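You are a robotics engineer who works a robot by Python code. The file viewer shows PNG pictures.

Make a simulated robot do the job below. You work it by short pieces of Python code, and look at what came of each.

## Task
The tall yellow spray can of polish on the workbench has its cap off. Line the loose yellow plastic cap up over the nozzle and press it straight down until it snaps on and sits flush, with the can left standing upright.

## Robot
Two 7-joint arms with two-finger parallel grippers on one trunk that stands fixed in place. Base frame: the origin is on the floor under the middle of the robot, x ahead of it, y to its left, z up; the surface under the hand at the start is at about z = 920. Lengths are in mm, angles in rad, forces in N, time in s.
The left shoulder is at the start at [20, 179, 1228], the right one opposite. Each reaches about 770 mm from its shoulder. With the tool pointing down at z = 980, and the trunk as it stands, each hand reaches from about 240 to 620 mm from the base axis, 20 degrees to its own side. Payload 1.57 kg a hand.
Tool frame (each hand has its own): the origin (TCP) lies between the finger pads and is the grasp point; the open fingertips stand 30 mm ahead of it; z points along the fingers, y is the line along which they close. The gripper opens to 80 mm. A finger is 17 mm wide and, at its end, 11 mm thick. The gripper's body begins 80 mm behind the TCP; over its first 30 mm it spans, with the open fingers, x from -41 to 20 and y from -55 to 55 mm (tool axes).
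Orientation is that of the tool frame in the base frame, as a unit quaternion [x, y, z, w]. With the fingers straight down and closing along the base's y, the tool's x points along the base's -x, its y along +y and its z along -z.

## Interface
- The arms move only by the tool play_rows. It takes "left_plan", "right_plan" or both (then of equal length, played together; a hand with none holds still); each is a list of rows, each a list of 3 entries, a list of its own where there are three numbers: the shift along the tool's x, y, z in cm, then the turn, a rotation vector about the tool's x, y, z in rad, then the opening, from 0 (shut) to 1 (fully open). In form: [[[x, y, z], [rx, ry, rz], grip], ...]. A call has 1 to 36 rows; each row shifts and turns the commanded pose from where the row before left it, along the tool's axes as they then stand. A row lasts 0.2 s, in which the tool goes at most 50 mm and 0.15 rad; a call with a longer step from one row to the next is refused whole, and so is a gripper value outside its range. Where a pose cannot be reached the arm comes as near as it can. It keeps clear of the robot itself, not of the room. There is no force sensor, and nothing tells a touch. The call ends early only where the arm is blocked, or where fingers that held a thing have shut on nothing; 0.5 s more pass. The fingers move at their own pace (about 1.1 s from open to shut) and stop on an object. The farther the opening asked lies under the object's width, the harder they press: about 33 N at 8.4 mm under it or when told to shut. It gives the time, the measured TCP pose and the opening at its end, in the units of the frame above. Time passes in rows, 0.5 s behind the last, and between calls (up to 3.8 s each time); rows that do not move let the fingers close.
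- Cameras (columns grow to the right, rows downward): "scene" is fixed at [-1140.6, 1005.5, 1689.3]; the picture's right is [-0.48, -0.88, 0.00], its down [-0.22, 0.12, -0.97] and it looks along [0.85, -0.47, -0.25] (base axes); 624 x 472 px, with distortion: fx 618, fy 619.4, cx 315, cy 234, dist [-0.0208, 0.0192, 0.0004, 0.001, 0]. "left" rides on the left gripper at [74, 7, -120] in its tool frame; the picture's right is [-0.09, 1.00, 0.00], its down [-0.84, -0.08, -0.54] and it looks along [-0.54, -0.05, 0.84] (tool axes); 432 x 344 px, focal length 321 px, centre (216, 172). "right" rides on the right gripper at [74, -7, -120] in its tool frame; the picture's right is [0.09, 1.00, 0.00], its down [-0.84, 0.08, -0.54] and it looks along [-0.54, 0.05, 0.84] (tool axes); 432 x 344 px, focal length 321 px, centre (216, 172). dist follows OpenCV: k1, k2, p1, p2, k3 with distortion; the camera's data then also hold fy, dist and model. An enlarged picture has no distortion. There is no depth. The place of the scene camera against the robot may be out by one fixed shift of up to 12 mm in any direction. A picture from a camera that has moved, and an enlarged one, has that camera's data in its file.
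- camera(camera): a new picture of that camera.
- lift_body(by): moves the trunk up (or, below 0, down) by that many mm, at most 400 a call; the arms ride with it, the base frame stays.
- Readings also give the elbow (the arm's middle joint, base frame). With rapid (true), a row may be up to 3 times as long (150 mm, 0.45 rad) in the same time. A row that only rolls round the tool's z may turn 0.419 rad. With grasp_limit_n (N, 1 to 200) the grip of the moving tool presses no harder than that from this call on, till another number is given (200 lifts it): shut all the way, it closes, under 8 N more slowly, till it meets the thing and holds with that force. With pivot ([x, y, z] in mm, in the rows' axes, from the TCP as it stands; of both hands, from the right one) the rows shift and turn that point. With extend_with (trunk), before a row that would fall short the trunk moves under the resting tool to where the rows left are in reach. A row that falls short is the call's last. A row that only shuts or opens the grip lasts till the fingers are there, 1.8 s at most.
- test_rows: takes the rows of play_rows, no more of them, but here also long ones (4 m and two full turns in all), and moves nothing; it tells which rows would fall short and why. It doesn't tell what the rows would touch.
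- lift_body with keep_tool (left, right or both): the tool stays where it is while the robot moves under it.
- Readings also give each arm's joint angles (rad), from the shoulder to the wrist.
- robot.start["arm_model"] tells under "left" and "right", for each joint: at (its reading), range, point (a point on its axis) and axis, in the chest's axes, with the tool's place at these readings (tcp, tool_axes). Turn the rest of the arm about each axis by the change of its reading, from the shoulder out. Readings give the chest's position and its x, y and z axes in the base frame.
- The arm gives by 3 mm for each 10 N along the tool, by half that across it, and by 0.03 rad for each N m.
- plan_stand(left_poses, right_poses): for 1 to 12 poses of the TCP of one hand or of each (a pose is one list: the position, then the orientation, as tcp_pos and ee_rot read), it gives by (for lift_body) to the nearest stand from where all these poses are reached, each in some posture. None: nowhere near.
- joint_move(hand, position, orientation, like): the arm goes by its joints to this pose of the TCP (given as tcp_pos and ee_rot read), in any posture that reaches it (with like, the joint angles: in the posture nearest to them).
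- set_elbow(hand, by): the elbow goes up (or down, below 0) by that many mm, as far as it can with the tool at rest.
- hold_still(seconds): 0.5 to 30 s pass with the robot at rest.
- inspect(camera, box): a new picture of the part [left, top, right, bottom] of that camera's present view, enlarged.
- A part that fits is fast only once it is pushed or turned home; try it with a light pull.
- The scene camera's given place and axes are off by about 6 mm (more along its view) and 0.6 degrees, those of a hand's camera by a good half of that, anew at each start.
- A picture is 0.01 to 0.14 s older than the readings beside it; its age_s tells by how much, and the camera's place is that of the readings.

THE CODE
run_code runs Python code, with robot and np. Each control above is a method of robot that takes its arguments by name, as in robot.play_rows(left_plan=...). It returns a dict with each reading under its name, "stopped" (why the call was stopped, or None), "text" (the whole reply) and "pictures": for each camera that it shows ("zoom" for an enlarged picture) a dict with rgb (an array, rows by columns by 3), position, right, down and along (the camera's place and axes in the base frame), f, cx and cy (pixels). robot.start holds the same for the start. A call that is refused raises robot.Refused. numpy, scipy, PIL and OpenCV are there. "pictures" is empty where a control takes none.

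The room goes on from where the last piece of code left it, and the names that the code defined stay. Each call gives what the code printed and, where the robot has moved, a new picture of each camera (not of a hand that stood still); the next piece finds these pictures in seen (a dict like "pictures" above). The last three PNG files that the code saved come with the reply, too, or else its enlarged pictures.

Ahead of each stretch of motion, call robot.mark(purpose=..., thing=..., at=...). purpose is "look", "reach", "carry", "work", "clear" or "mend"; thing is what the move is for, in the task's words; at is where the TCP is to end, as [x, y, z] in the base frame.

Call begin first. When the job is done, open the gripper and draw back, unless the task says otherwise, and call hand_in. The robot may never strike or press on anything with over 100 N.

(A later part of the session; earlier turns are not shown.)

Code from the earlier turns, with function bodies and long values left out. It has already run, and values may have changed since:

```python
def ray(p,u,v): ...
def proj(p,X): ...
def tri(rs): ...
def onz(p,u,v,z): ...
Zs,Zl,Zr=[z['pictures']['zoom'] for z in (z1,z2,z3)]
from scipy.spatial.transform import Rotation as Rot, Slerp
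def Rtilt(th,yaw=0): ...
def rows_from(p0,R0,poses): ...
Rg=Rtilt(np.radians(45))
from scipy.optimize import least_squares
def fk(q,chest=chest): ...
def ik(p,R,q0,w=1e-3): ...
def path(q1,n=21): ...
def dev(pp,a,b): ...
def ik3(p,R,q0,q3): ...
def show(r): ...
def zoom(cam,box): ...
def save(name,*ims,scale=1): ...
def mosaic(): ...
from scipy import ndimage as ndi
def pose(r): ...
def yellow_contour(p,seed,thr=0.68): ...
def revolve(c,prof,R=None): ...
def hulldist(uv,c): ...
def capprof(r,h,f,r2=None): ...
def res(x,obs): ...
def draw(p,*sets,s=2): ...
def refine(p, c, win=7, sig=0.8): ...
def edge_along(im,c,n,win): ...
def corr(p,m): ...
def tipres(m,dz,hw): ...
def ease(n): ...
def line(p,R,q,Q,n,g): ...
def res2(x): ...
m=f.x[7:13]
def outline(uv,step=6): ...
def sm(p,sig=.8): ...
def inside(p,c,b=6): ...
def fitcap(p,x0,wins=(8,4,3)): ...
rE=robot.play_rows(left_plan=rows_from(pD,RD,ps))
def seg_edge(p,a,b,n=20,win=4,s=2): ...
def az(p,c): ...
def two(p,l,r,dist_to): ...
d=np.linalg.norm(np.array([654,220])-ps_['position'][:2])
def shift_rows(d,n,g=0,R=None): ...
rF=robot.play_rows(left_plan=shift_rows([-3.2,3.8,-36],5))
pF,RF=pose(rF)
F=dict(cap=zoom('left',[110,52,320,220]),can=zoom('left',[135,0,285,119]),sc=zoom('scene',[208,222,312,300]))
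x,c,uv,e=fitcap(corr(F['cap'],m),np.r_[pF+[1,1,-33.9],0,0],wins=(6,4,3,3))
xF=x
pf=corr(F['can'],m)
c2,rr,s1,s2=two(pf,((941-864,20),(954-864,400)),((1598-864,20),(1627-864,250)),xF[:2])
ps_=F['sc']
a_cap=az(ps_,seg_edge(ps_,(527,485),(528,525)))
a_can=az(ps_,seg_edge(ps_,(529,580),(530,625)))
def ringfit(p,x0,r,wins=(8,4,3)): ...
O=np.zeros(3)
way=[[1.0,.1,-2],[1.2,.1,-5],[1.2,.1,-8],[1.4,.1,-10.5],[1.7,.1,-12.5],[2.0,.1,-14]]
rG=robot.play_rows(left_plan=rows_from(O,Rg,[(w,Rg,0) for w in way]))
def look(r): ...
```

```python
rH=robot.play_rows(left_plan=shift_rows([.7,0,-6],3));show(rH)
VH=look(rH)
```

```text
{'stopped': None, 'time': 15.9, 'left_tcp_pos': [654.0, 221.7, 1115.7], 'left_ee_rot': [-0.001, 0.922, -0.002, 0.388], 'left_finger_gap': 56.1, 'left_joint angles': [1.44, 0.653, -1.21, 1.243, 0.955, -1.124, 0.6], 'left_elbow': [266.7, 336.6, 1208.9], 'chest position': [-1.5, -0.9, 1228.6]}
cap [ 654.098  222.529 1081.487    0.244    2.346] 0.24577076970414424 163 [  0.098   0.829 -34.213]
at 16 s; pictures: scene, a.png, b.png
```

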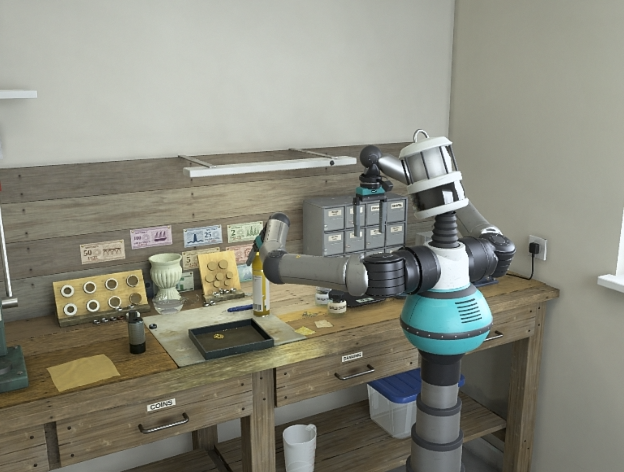

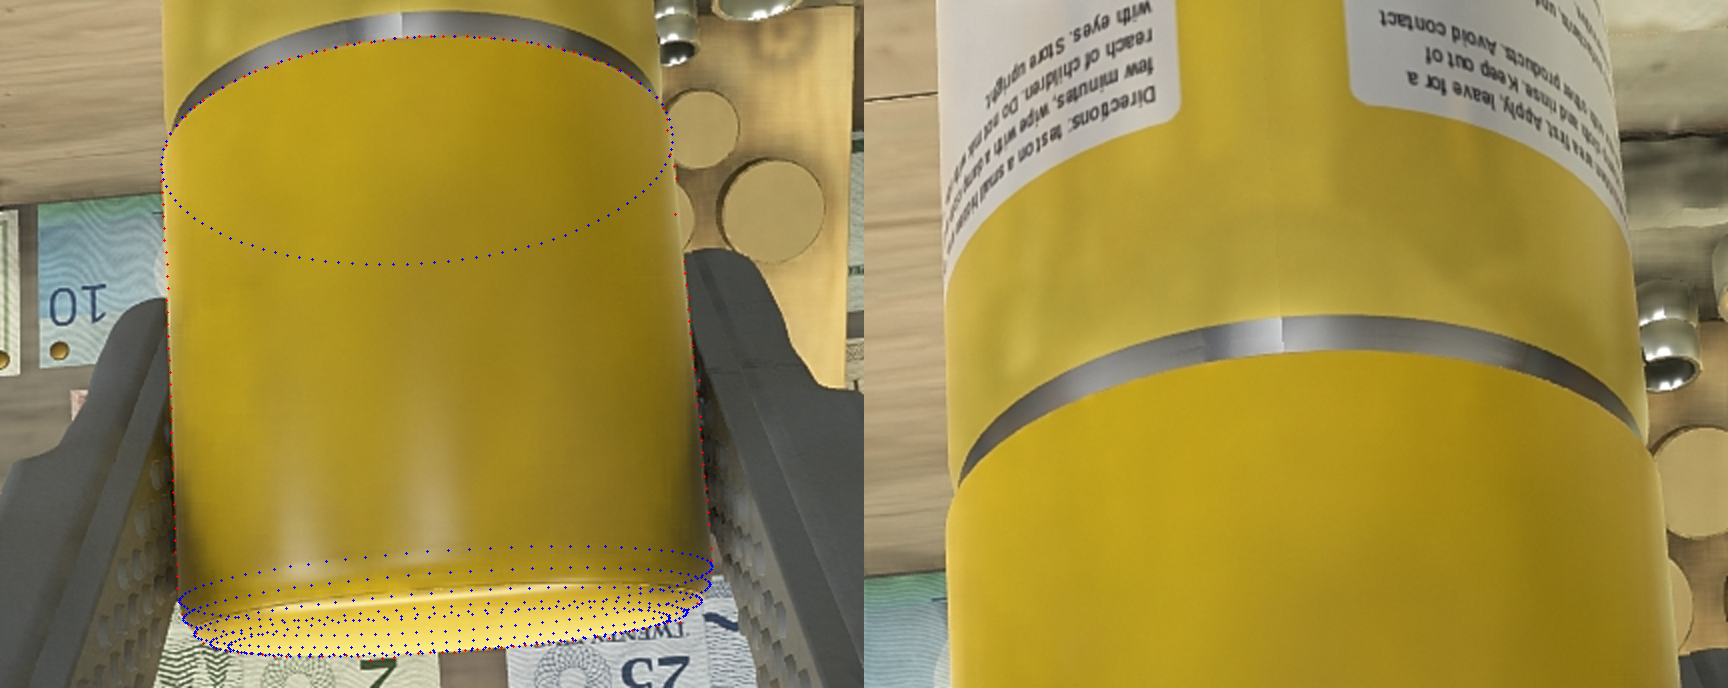

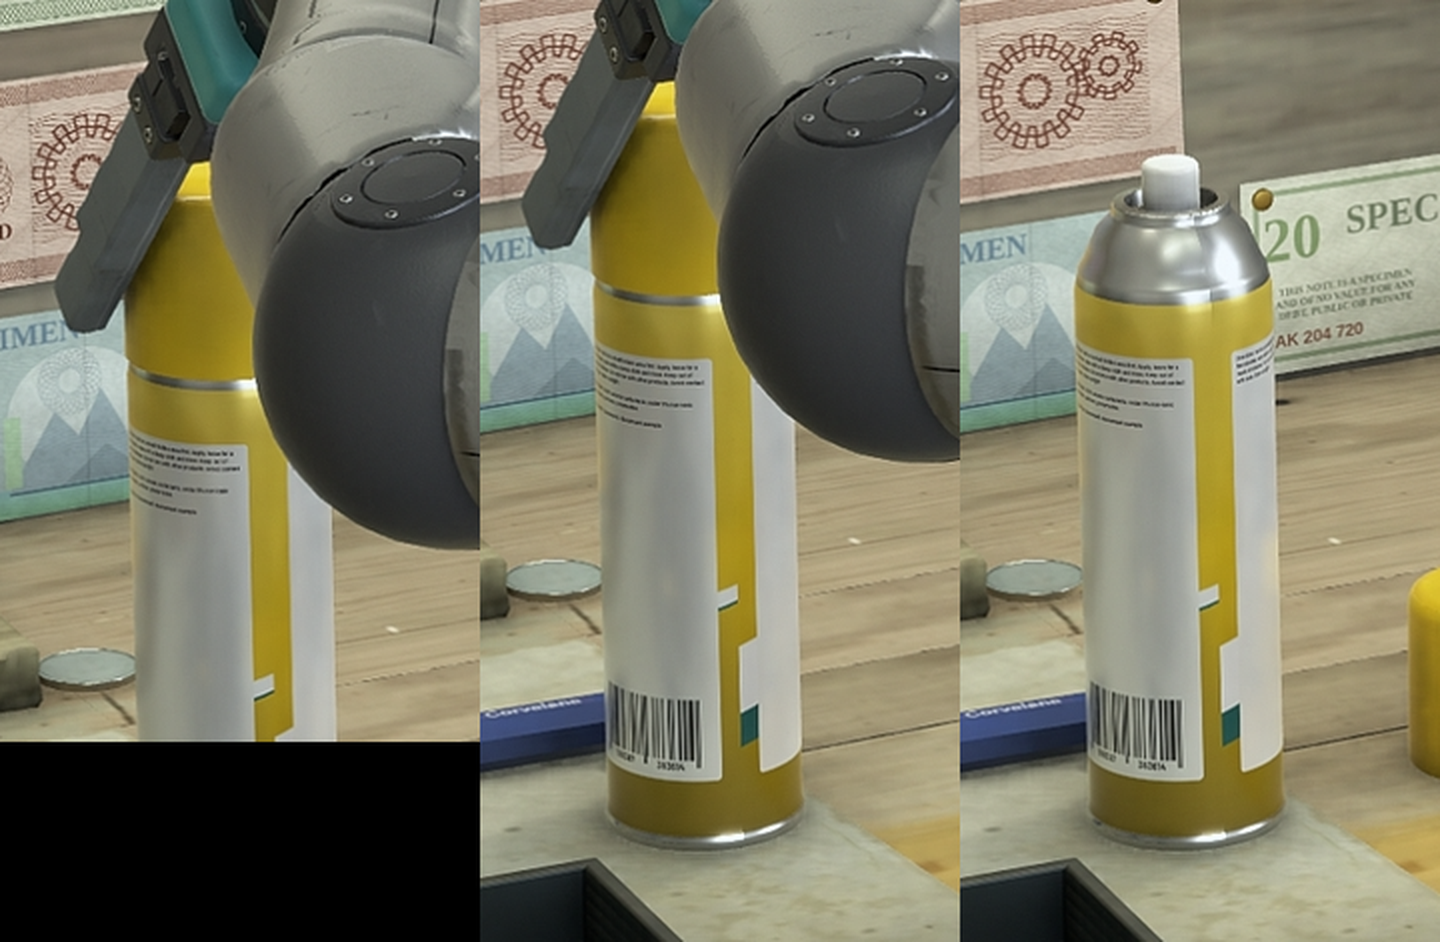

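```python
qE,qF,qG,qH=[np.array(r['left_joint angles']) for r in (rE,rF,rG,rH)]
for q,r in zip((qE,qF,qG,qH),(rE,rF,rG,rH)): print(fk(q)[0],(fk(q)[1]*Rg.inv()).as_rotvec(),r['left_tcp_pos'],r['chest axes'],r['trunk travel left (down, up)'])
def jac(q):
    p,R,_=fk(q);J=np.zeros((6,7))
    for i in range(7):
        dq=np.zeros(7);dq[i]=1e-5;p2,R2,_=fk(q+dq);J[:,i]=np.r_[(p2-p)/1e3,(R2*R.inv()).as_rotvec()]/1e-5
    return J
J=jac(qH)
for q,dd in ((qG,[2,.1,-14]),(qH,[2.7,.1,-20])):
    qc=qF+np.linalg.pinv(J)@np.r_[np.array(dd)/1e3,0,0,0]
    print('deflection mrad',(q-qc)*1e3)
print('torque per N up',J[2])
qn,e=ik3(np.array([400,150,1100.]),Rtilt(0),qF,-1.3);Jn=jac(qn)
print(qn,e);print('unit compliance nominal',np.diag(Jn@Jn.T));print('here',np.diag(J@J.T))
```

```text
[ 656.699  218.172 1159.761] [-0.     0.     0.004] [655.7, 218.3, 1159.7] [[1.0, 0.0, 0.0], [0.0, 1.0, 0.0], [0.0, 0.0, 1.0]] [-281.0, 289.0]
[ 653.038  220.425 1122.986] [-0.001  0.002  0.002] [652.2, 221.3, 1122.9] [[1.0, 0.0, -0.0001], [0.0, 1.0, 0.0001], [0.0001, -0.0001, 1.0]] [-281.0, 289.0]
[ 654.939  220.966 1117.569] [-0.001 -0.01   0.001] [653.3, 221.2, 1117.1] [[1.0, 0.0, 0.0008], [0.0, 1.0, 0.0002], [-0.0008, -0.0002, 1.0]] [-281.0, 289.0]
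[ 655.59   220.88  1115.534] [-0.003 -0.007  0.001] [654.0, 221.7, 1115.7] [[1.0, 0.0, 0.0014], [0.0, 1.0, 0.0003], [-0.0014, -0.0003, 1.0]] [-281.0, 289.0]
deflection mrad [ 8.233  4.307  8.902  9.413 -2.508 -7.619 -1.088]
deflection mrad [ 15.749   1.823  12.877   4.446   5.457 -16.555  -8.343]
torque per N up [ 0.635  0.005  0.353  0.099 -0.076  0.124  0.   ]
[ 1.575  0.77  -1.3    1.82   1.643 -1.835  1.06 ] 2.5385966653347795e-14
unit compliance nominal [0.099 0.21  0.225 1.535 2.47  2.995]
here [0.046 0.586 0.558 1.999 2.389 2.612]
at 16 s; pictures: none, as the robot has not moved
```

```python
rI=robot.play_rows(left_plan=shift_rows([.4,.3,-7],3));show(rI);print(rI['chest axes'])
VI=look(rI)
```

```text
{'stopped': None, 'time': 16.7, 'left_tcp_pos': [654.5, 221.7, 1115.7], 'left_ee_rot': [-0.002, 0.92, -0.001, 0.391], 'left_finger_gap': 56.1, 'left_joint angles': [1.435, 0.653, -1.208, 1.241, 0.948, -1.115, 0.602], 'left_elbow': [266.0, 337.3, 1204.4], 'chest position': [-3.2, -0.6, 1228.5]}
[[1.0, 0.0, 0.0023], [0.0, 1.0, 0.0005], [-0.0023, -0.0005, 1.0]]
cap [ 654.516  222.228 1083.125    0.434    1.516] 0.24434730227460477 165 [  0.016   0.528 -32.575]
at 17 s; pictures: scene, a.png, b.png
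```

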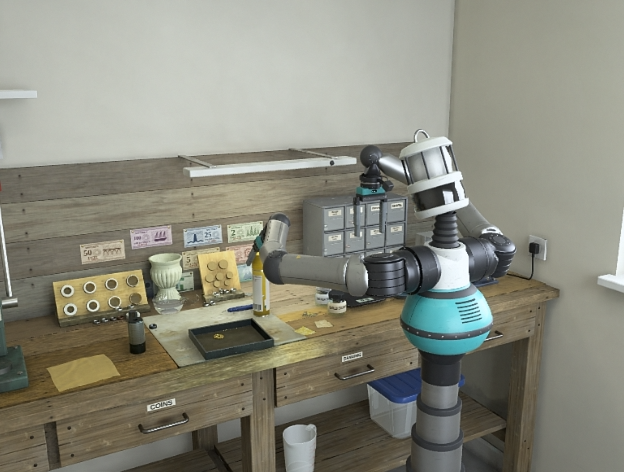

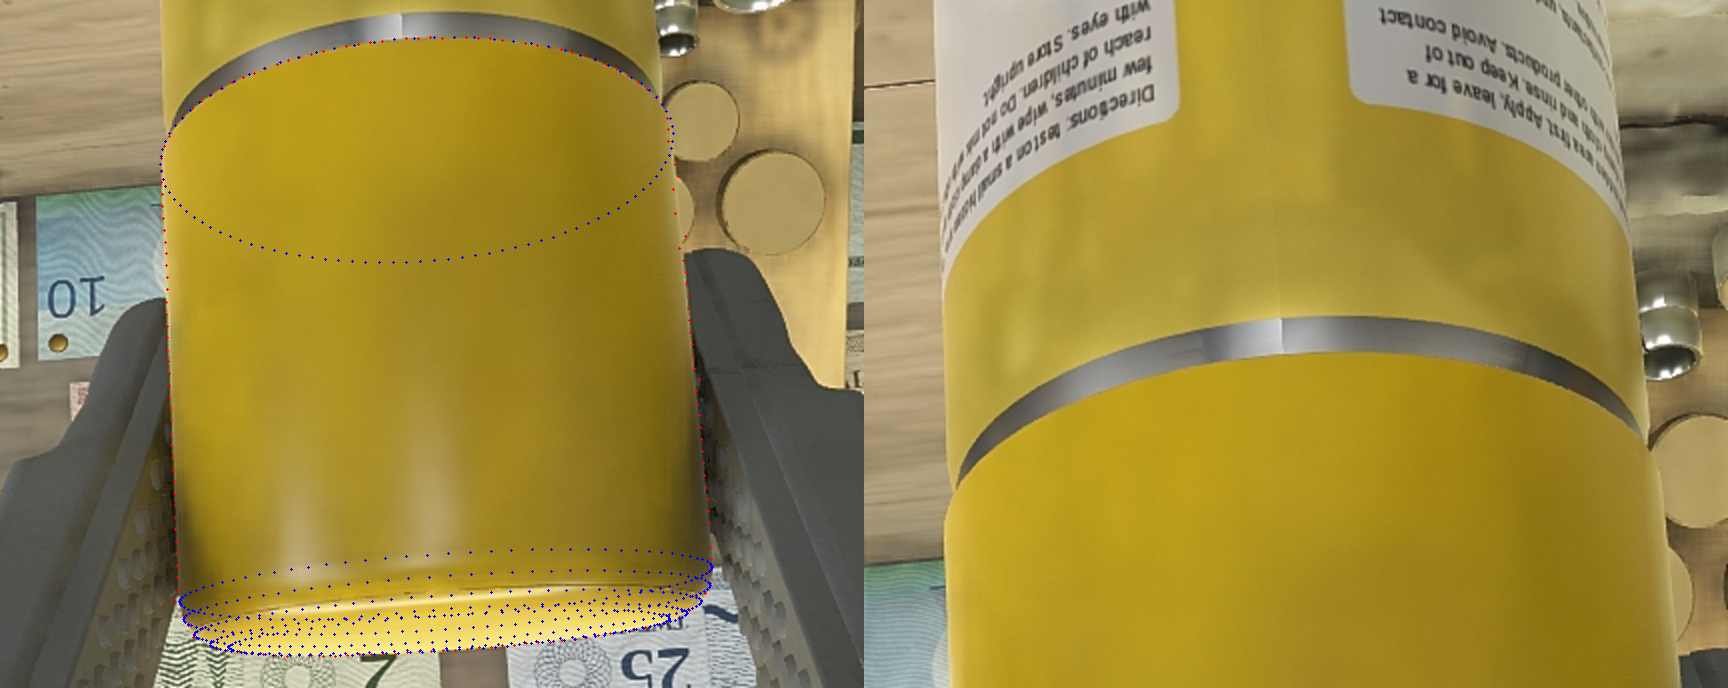

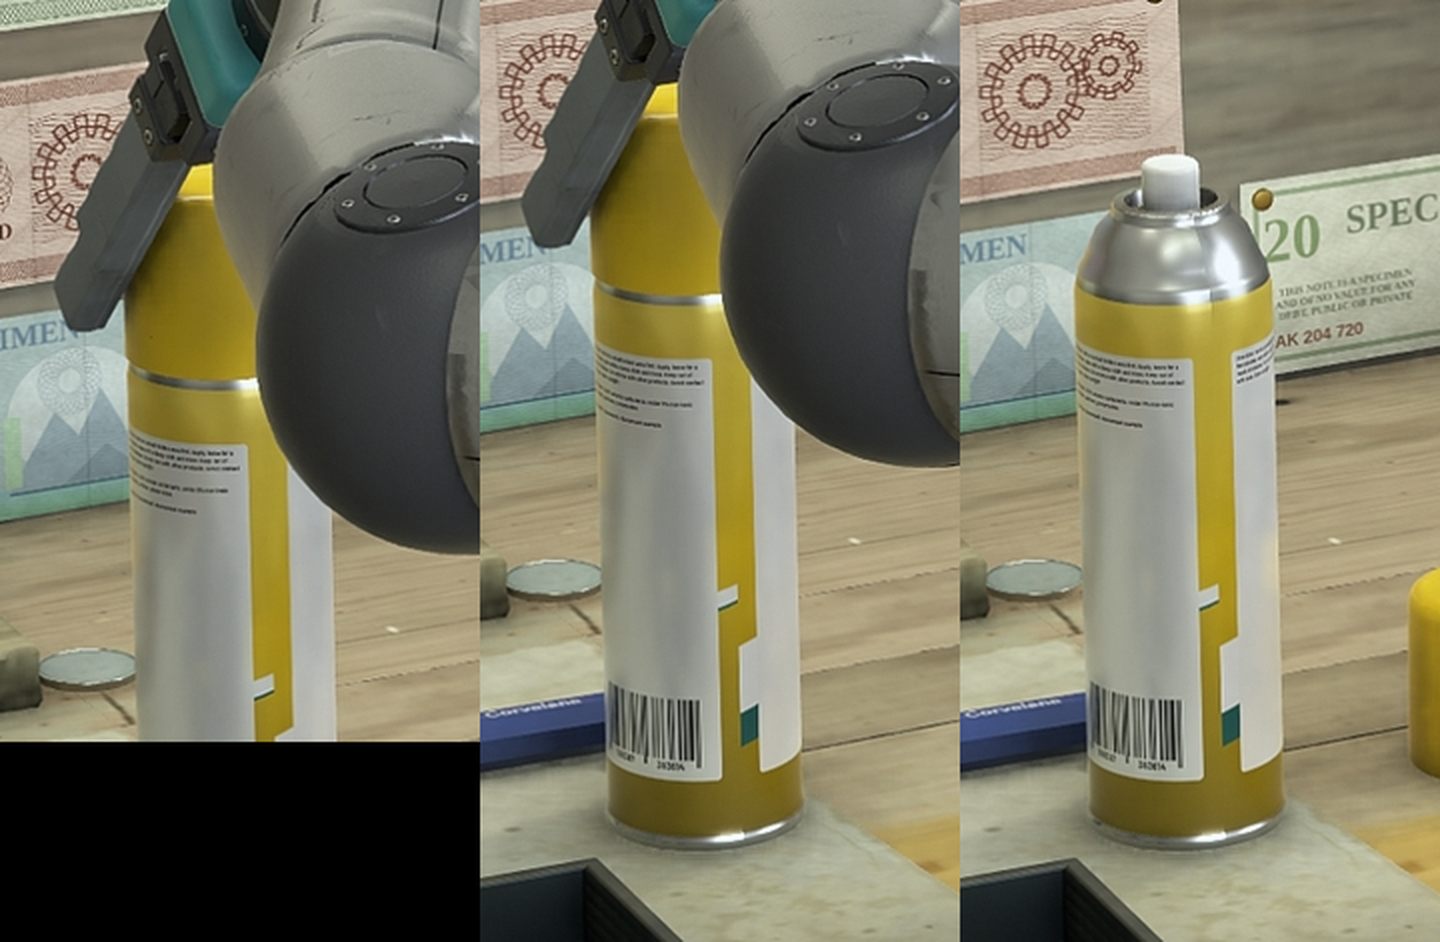

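```python
robot.mark(purpose='work',thing='yellow plastic cap',at=[653.6,221.6,1121.5])
rJ=robot.play_rows(left_plan=shift_rows([-1.6,-.1,26],6));show(rJ);print(rJ['chest axes'])
VJ=look(rJ)
```

```text
{'stopped': None, 'time': 18.4, 'left_tcp_pos': [653.8, 221.1, 1122.4], 'left_ee_rot': [0.0, 0.924, 0.002, 0.381], 'left_finger_gap': 56.1, 'left_joint angles': [1.454, 0.646, -1.201, 1.236, 0.962, -1.152, 0.586], 'left_elbow': [268.6, 334.1, 1211.7], 'chest position': [1.2, 0.6, 1228.8]}
[[1.0, 0.0, -0.0003], [0.0, 1.0, -0.0001], [0.0003, 0.0001, 1.0]]
cap [ 654.055  222.385 1089.074    5.457   20.171] 0.24844274293832136 170 [  0.255   1.285 -33.326]
at 18 s; pictures: scene, left, a.png, b.png
```

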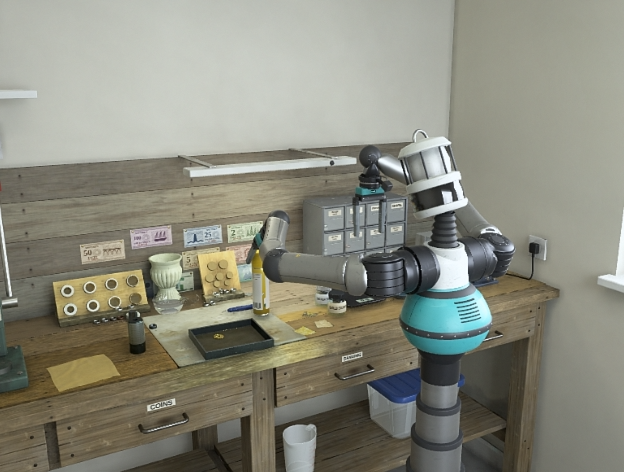

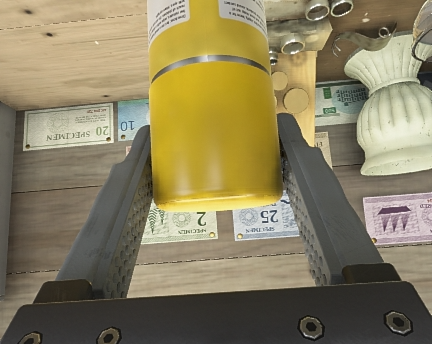

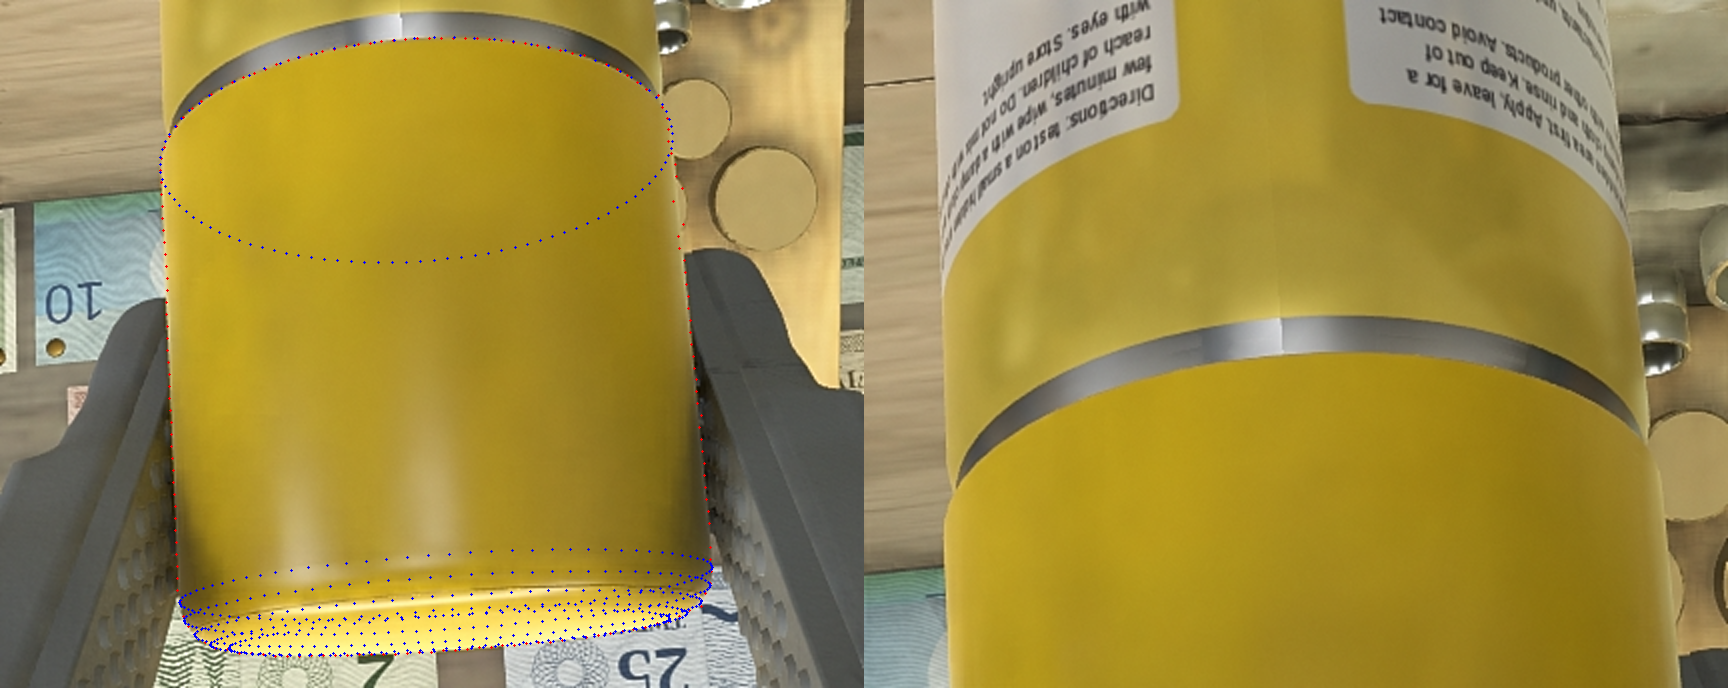

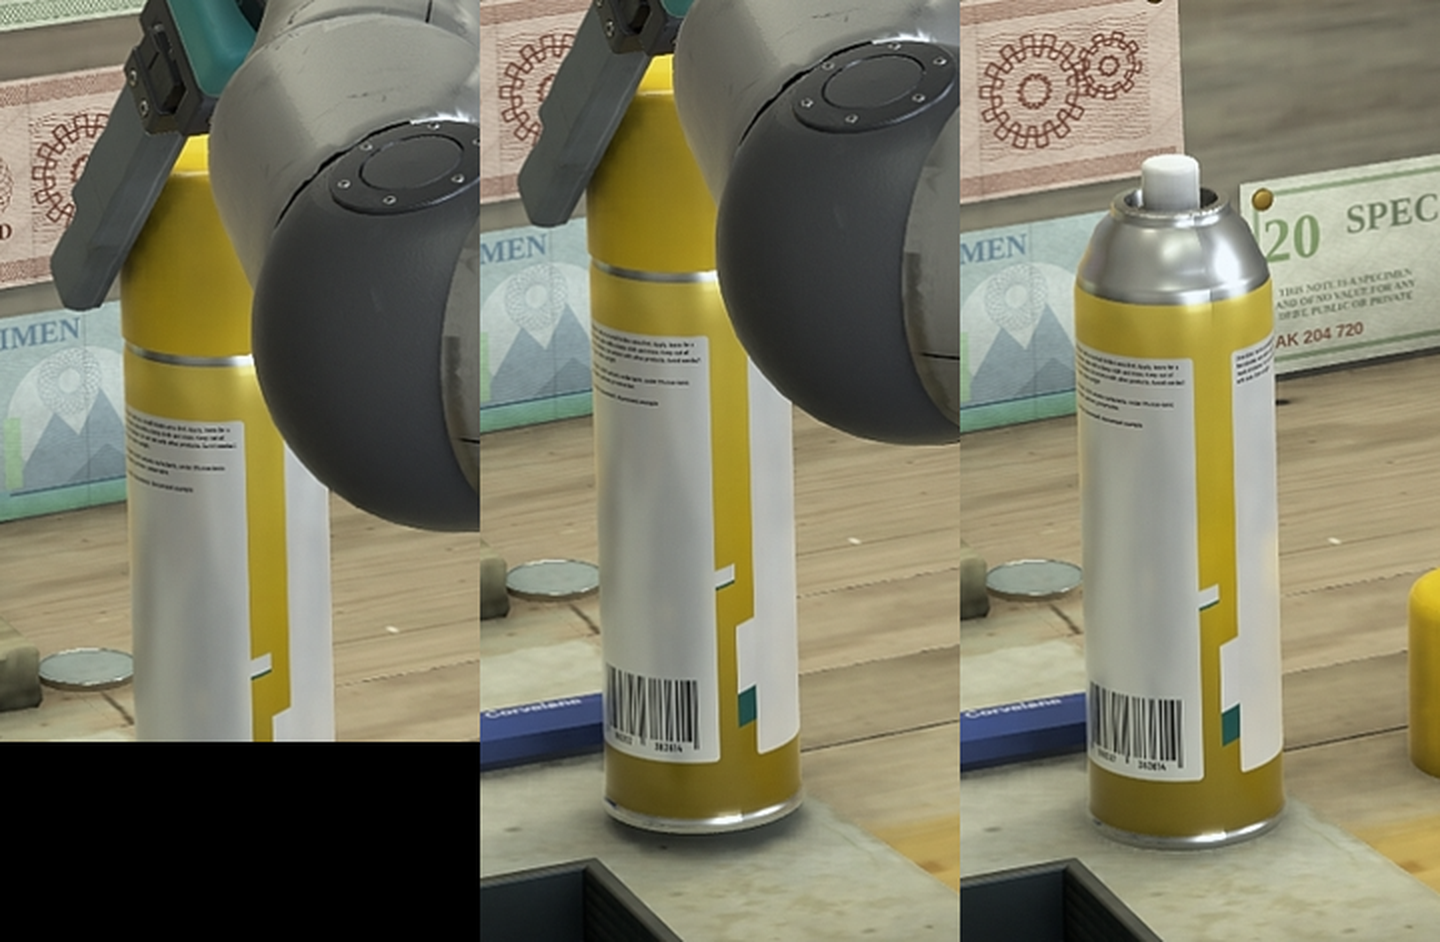

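```python
R2=Rot.from_rotvec([0,-.015,0])*Rg
robot.mark(purpose='carry',thing='spray can with its cap',at=[653.3,221.1,1115.5])
rK=robot.play_rows(left_plan=rows_from(O,Rg,line(O,Rg,np.array([-.5,0,-8.]),R2,4,0)));show(rK);print(rK['chest axes'])
if rK['left_tcp_pos'][2]<1117.5 and not rK['stopped']:
    back=np.array([-125,0,75.])
    robot.mark(purpose='clear',thing='spray can with its cap',at=(np.array(rK['left_tcp_pos'])+back).tolist())
    rL=robot.play_rows(left_plan=rows_from(O,R2,[(O,R2,1)]+line(O,R2,back,R2,7,1)));show(rL)
    zs=zoom('scene',[215,232,335,325]);zl=zoom('left',[130,0,300,135])
    save('a.png',zs['rgb'],zl['rgb'],scale=1.6)
```

```text
{'stopped': None, 'time': 19.5, 'left_tcp_pos': [652.9, 221.7, 1116.6], 'left_ee_rot': [0.0, 0.922, 0.002, 0.388], 'left_finger_gap': 56.1, 'left_joint angles': [1.436, 0.656, -1.203, 1.255, 0.941, -1.133, 0.604], 'left_elbow': [267.3, 337.4, 1207.0], 'chest position': [0.8, 0.5, 1228.8]}
[[1.0, 0.0, 0.0001], [0.0, 1.0, -0.0001], [-0.0001, 0.0001, 1.0]]
{'stopped': None, 'time': 22.0, 'left_tcp_pos': [527.0, 223.1, 1188.3], 'left_ee_rot': [-0.001, 0.921, 0.003, 0.388], 'left_finger_gap': 80.1, 'left_joint angles': [1.518, 0.963, -1.124, 1.887, 1.049, -1.45, 0.848], 'left_elbow': [208.7, 404.5, 1233.1], 'chest position': [0.9, 0.4, 1228.4]}
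at 22 s; pictures: scene, left, a.png
```

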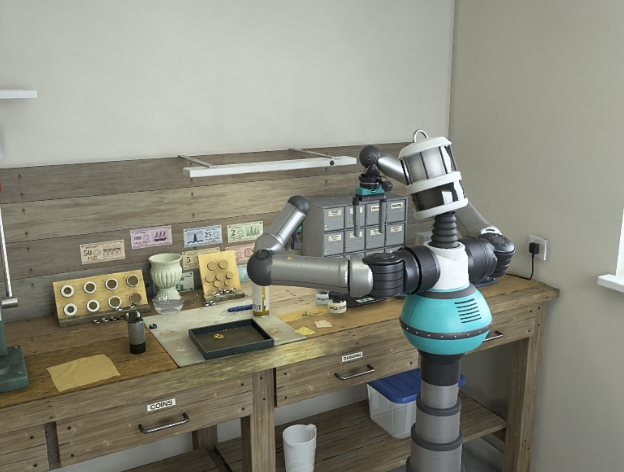

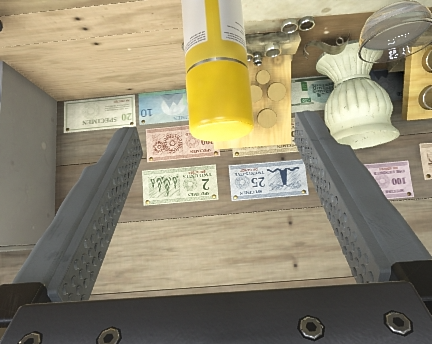

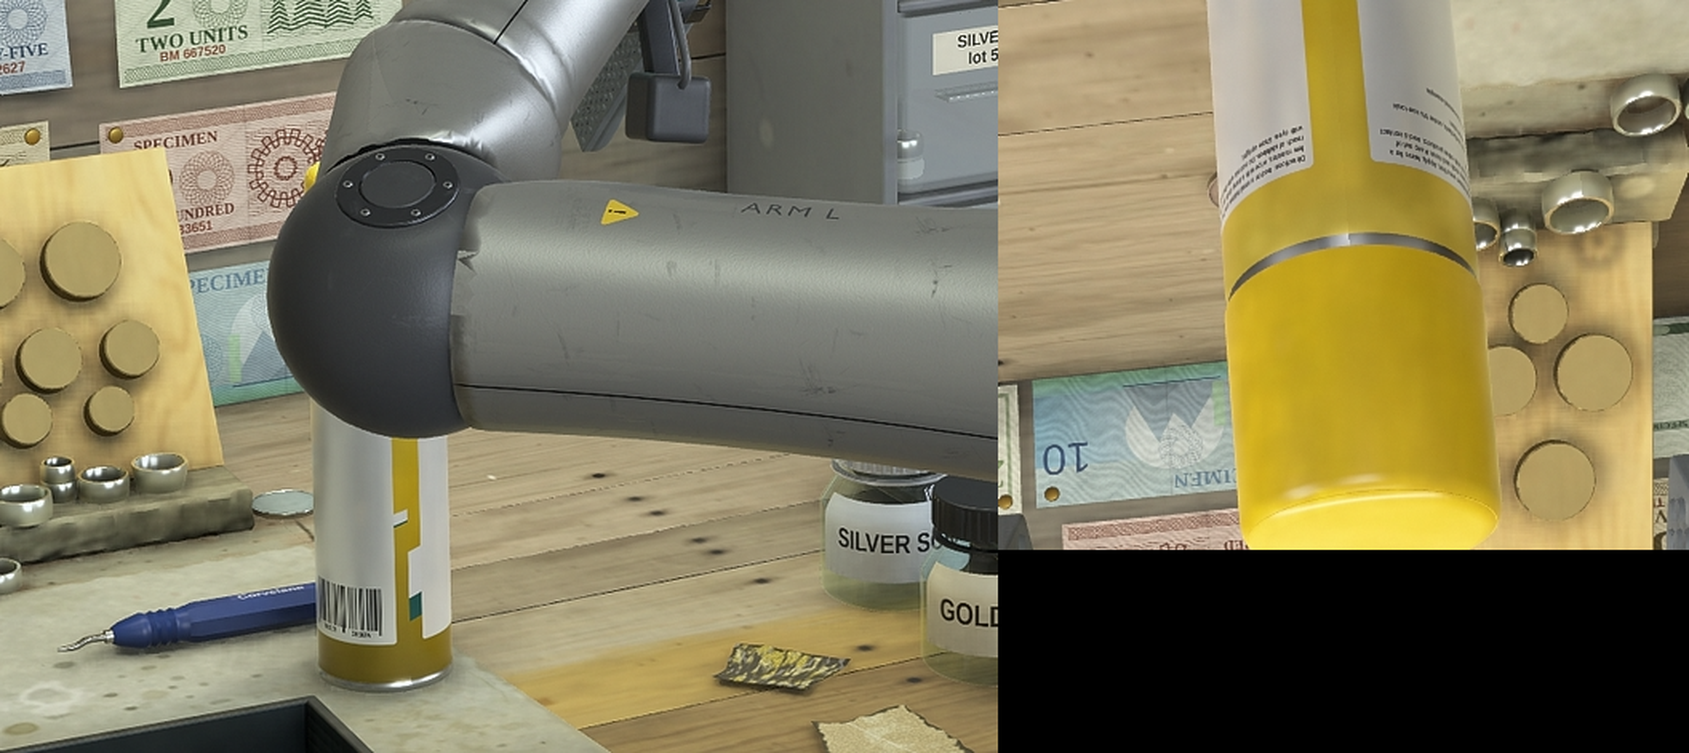

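Request:
hand_in()

```text
Handed in.
```

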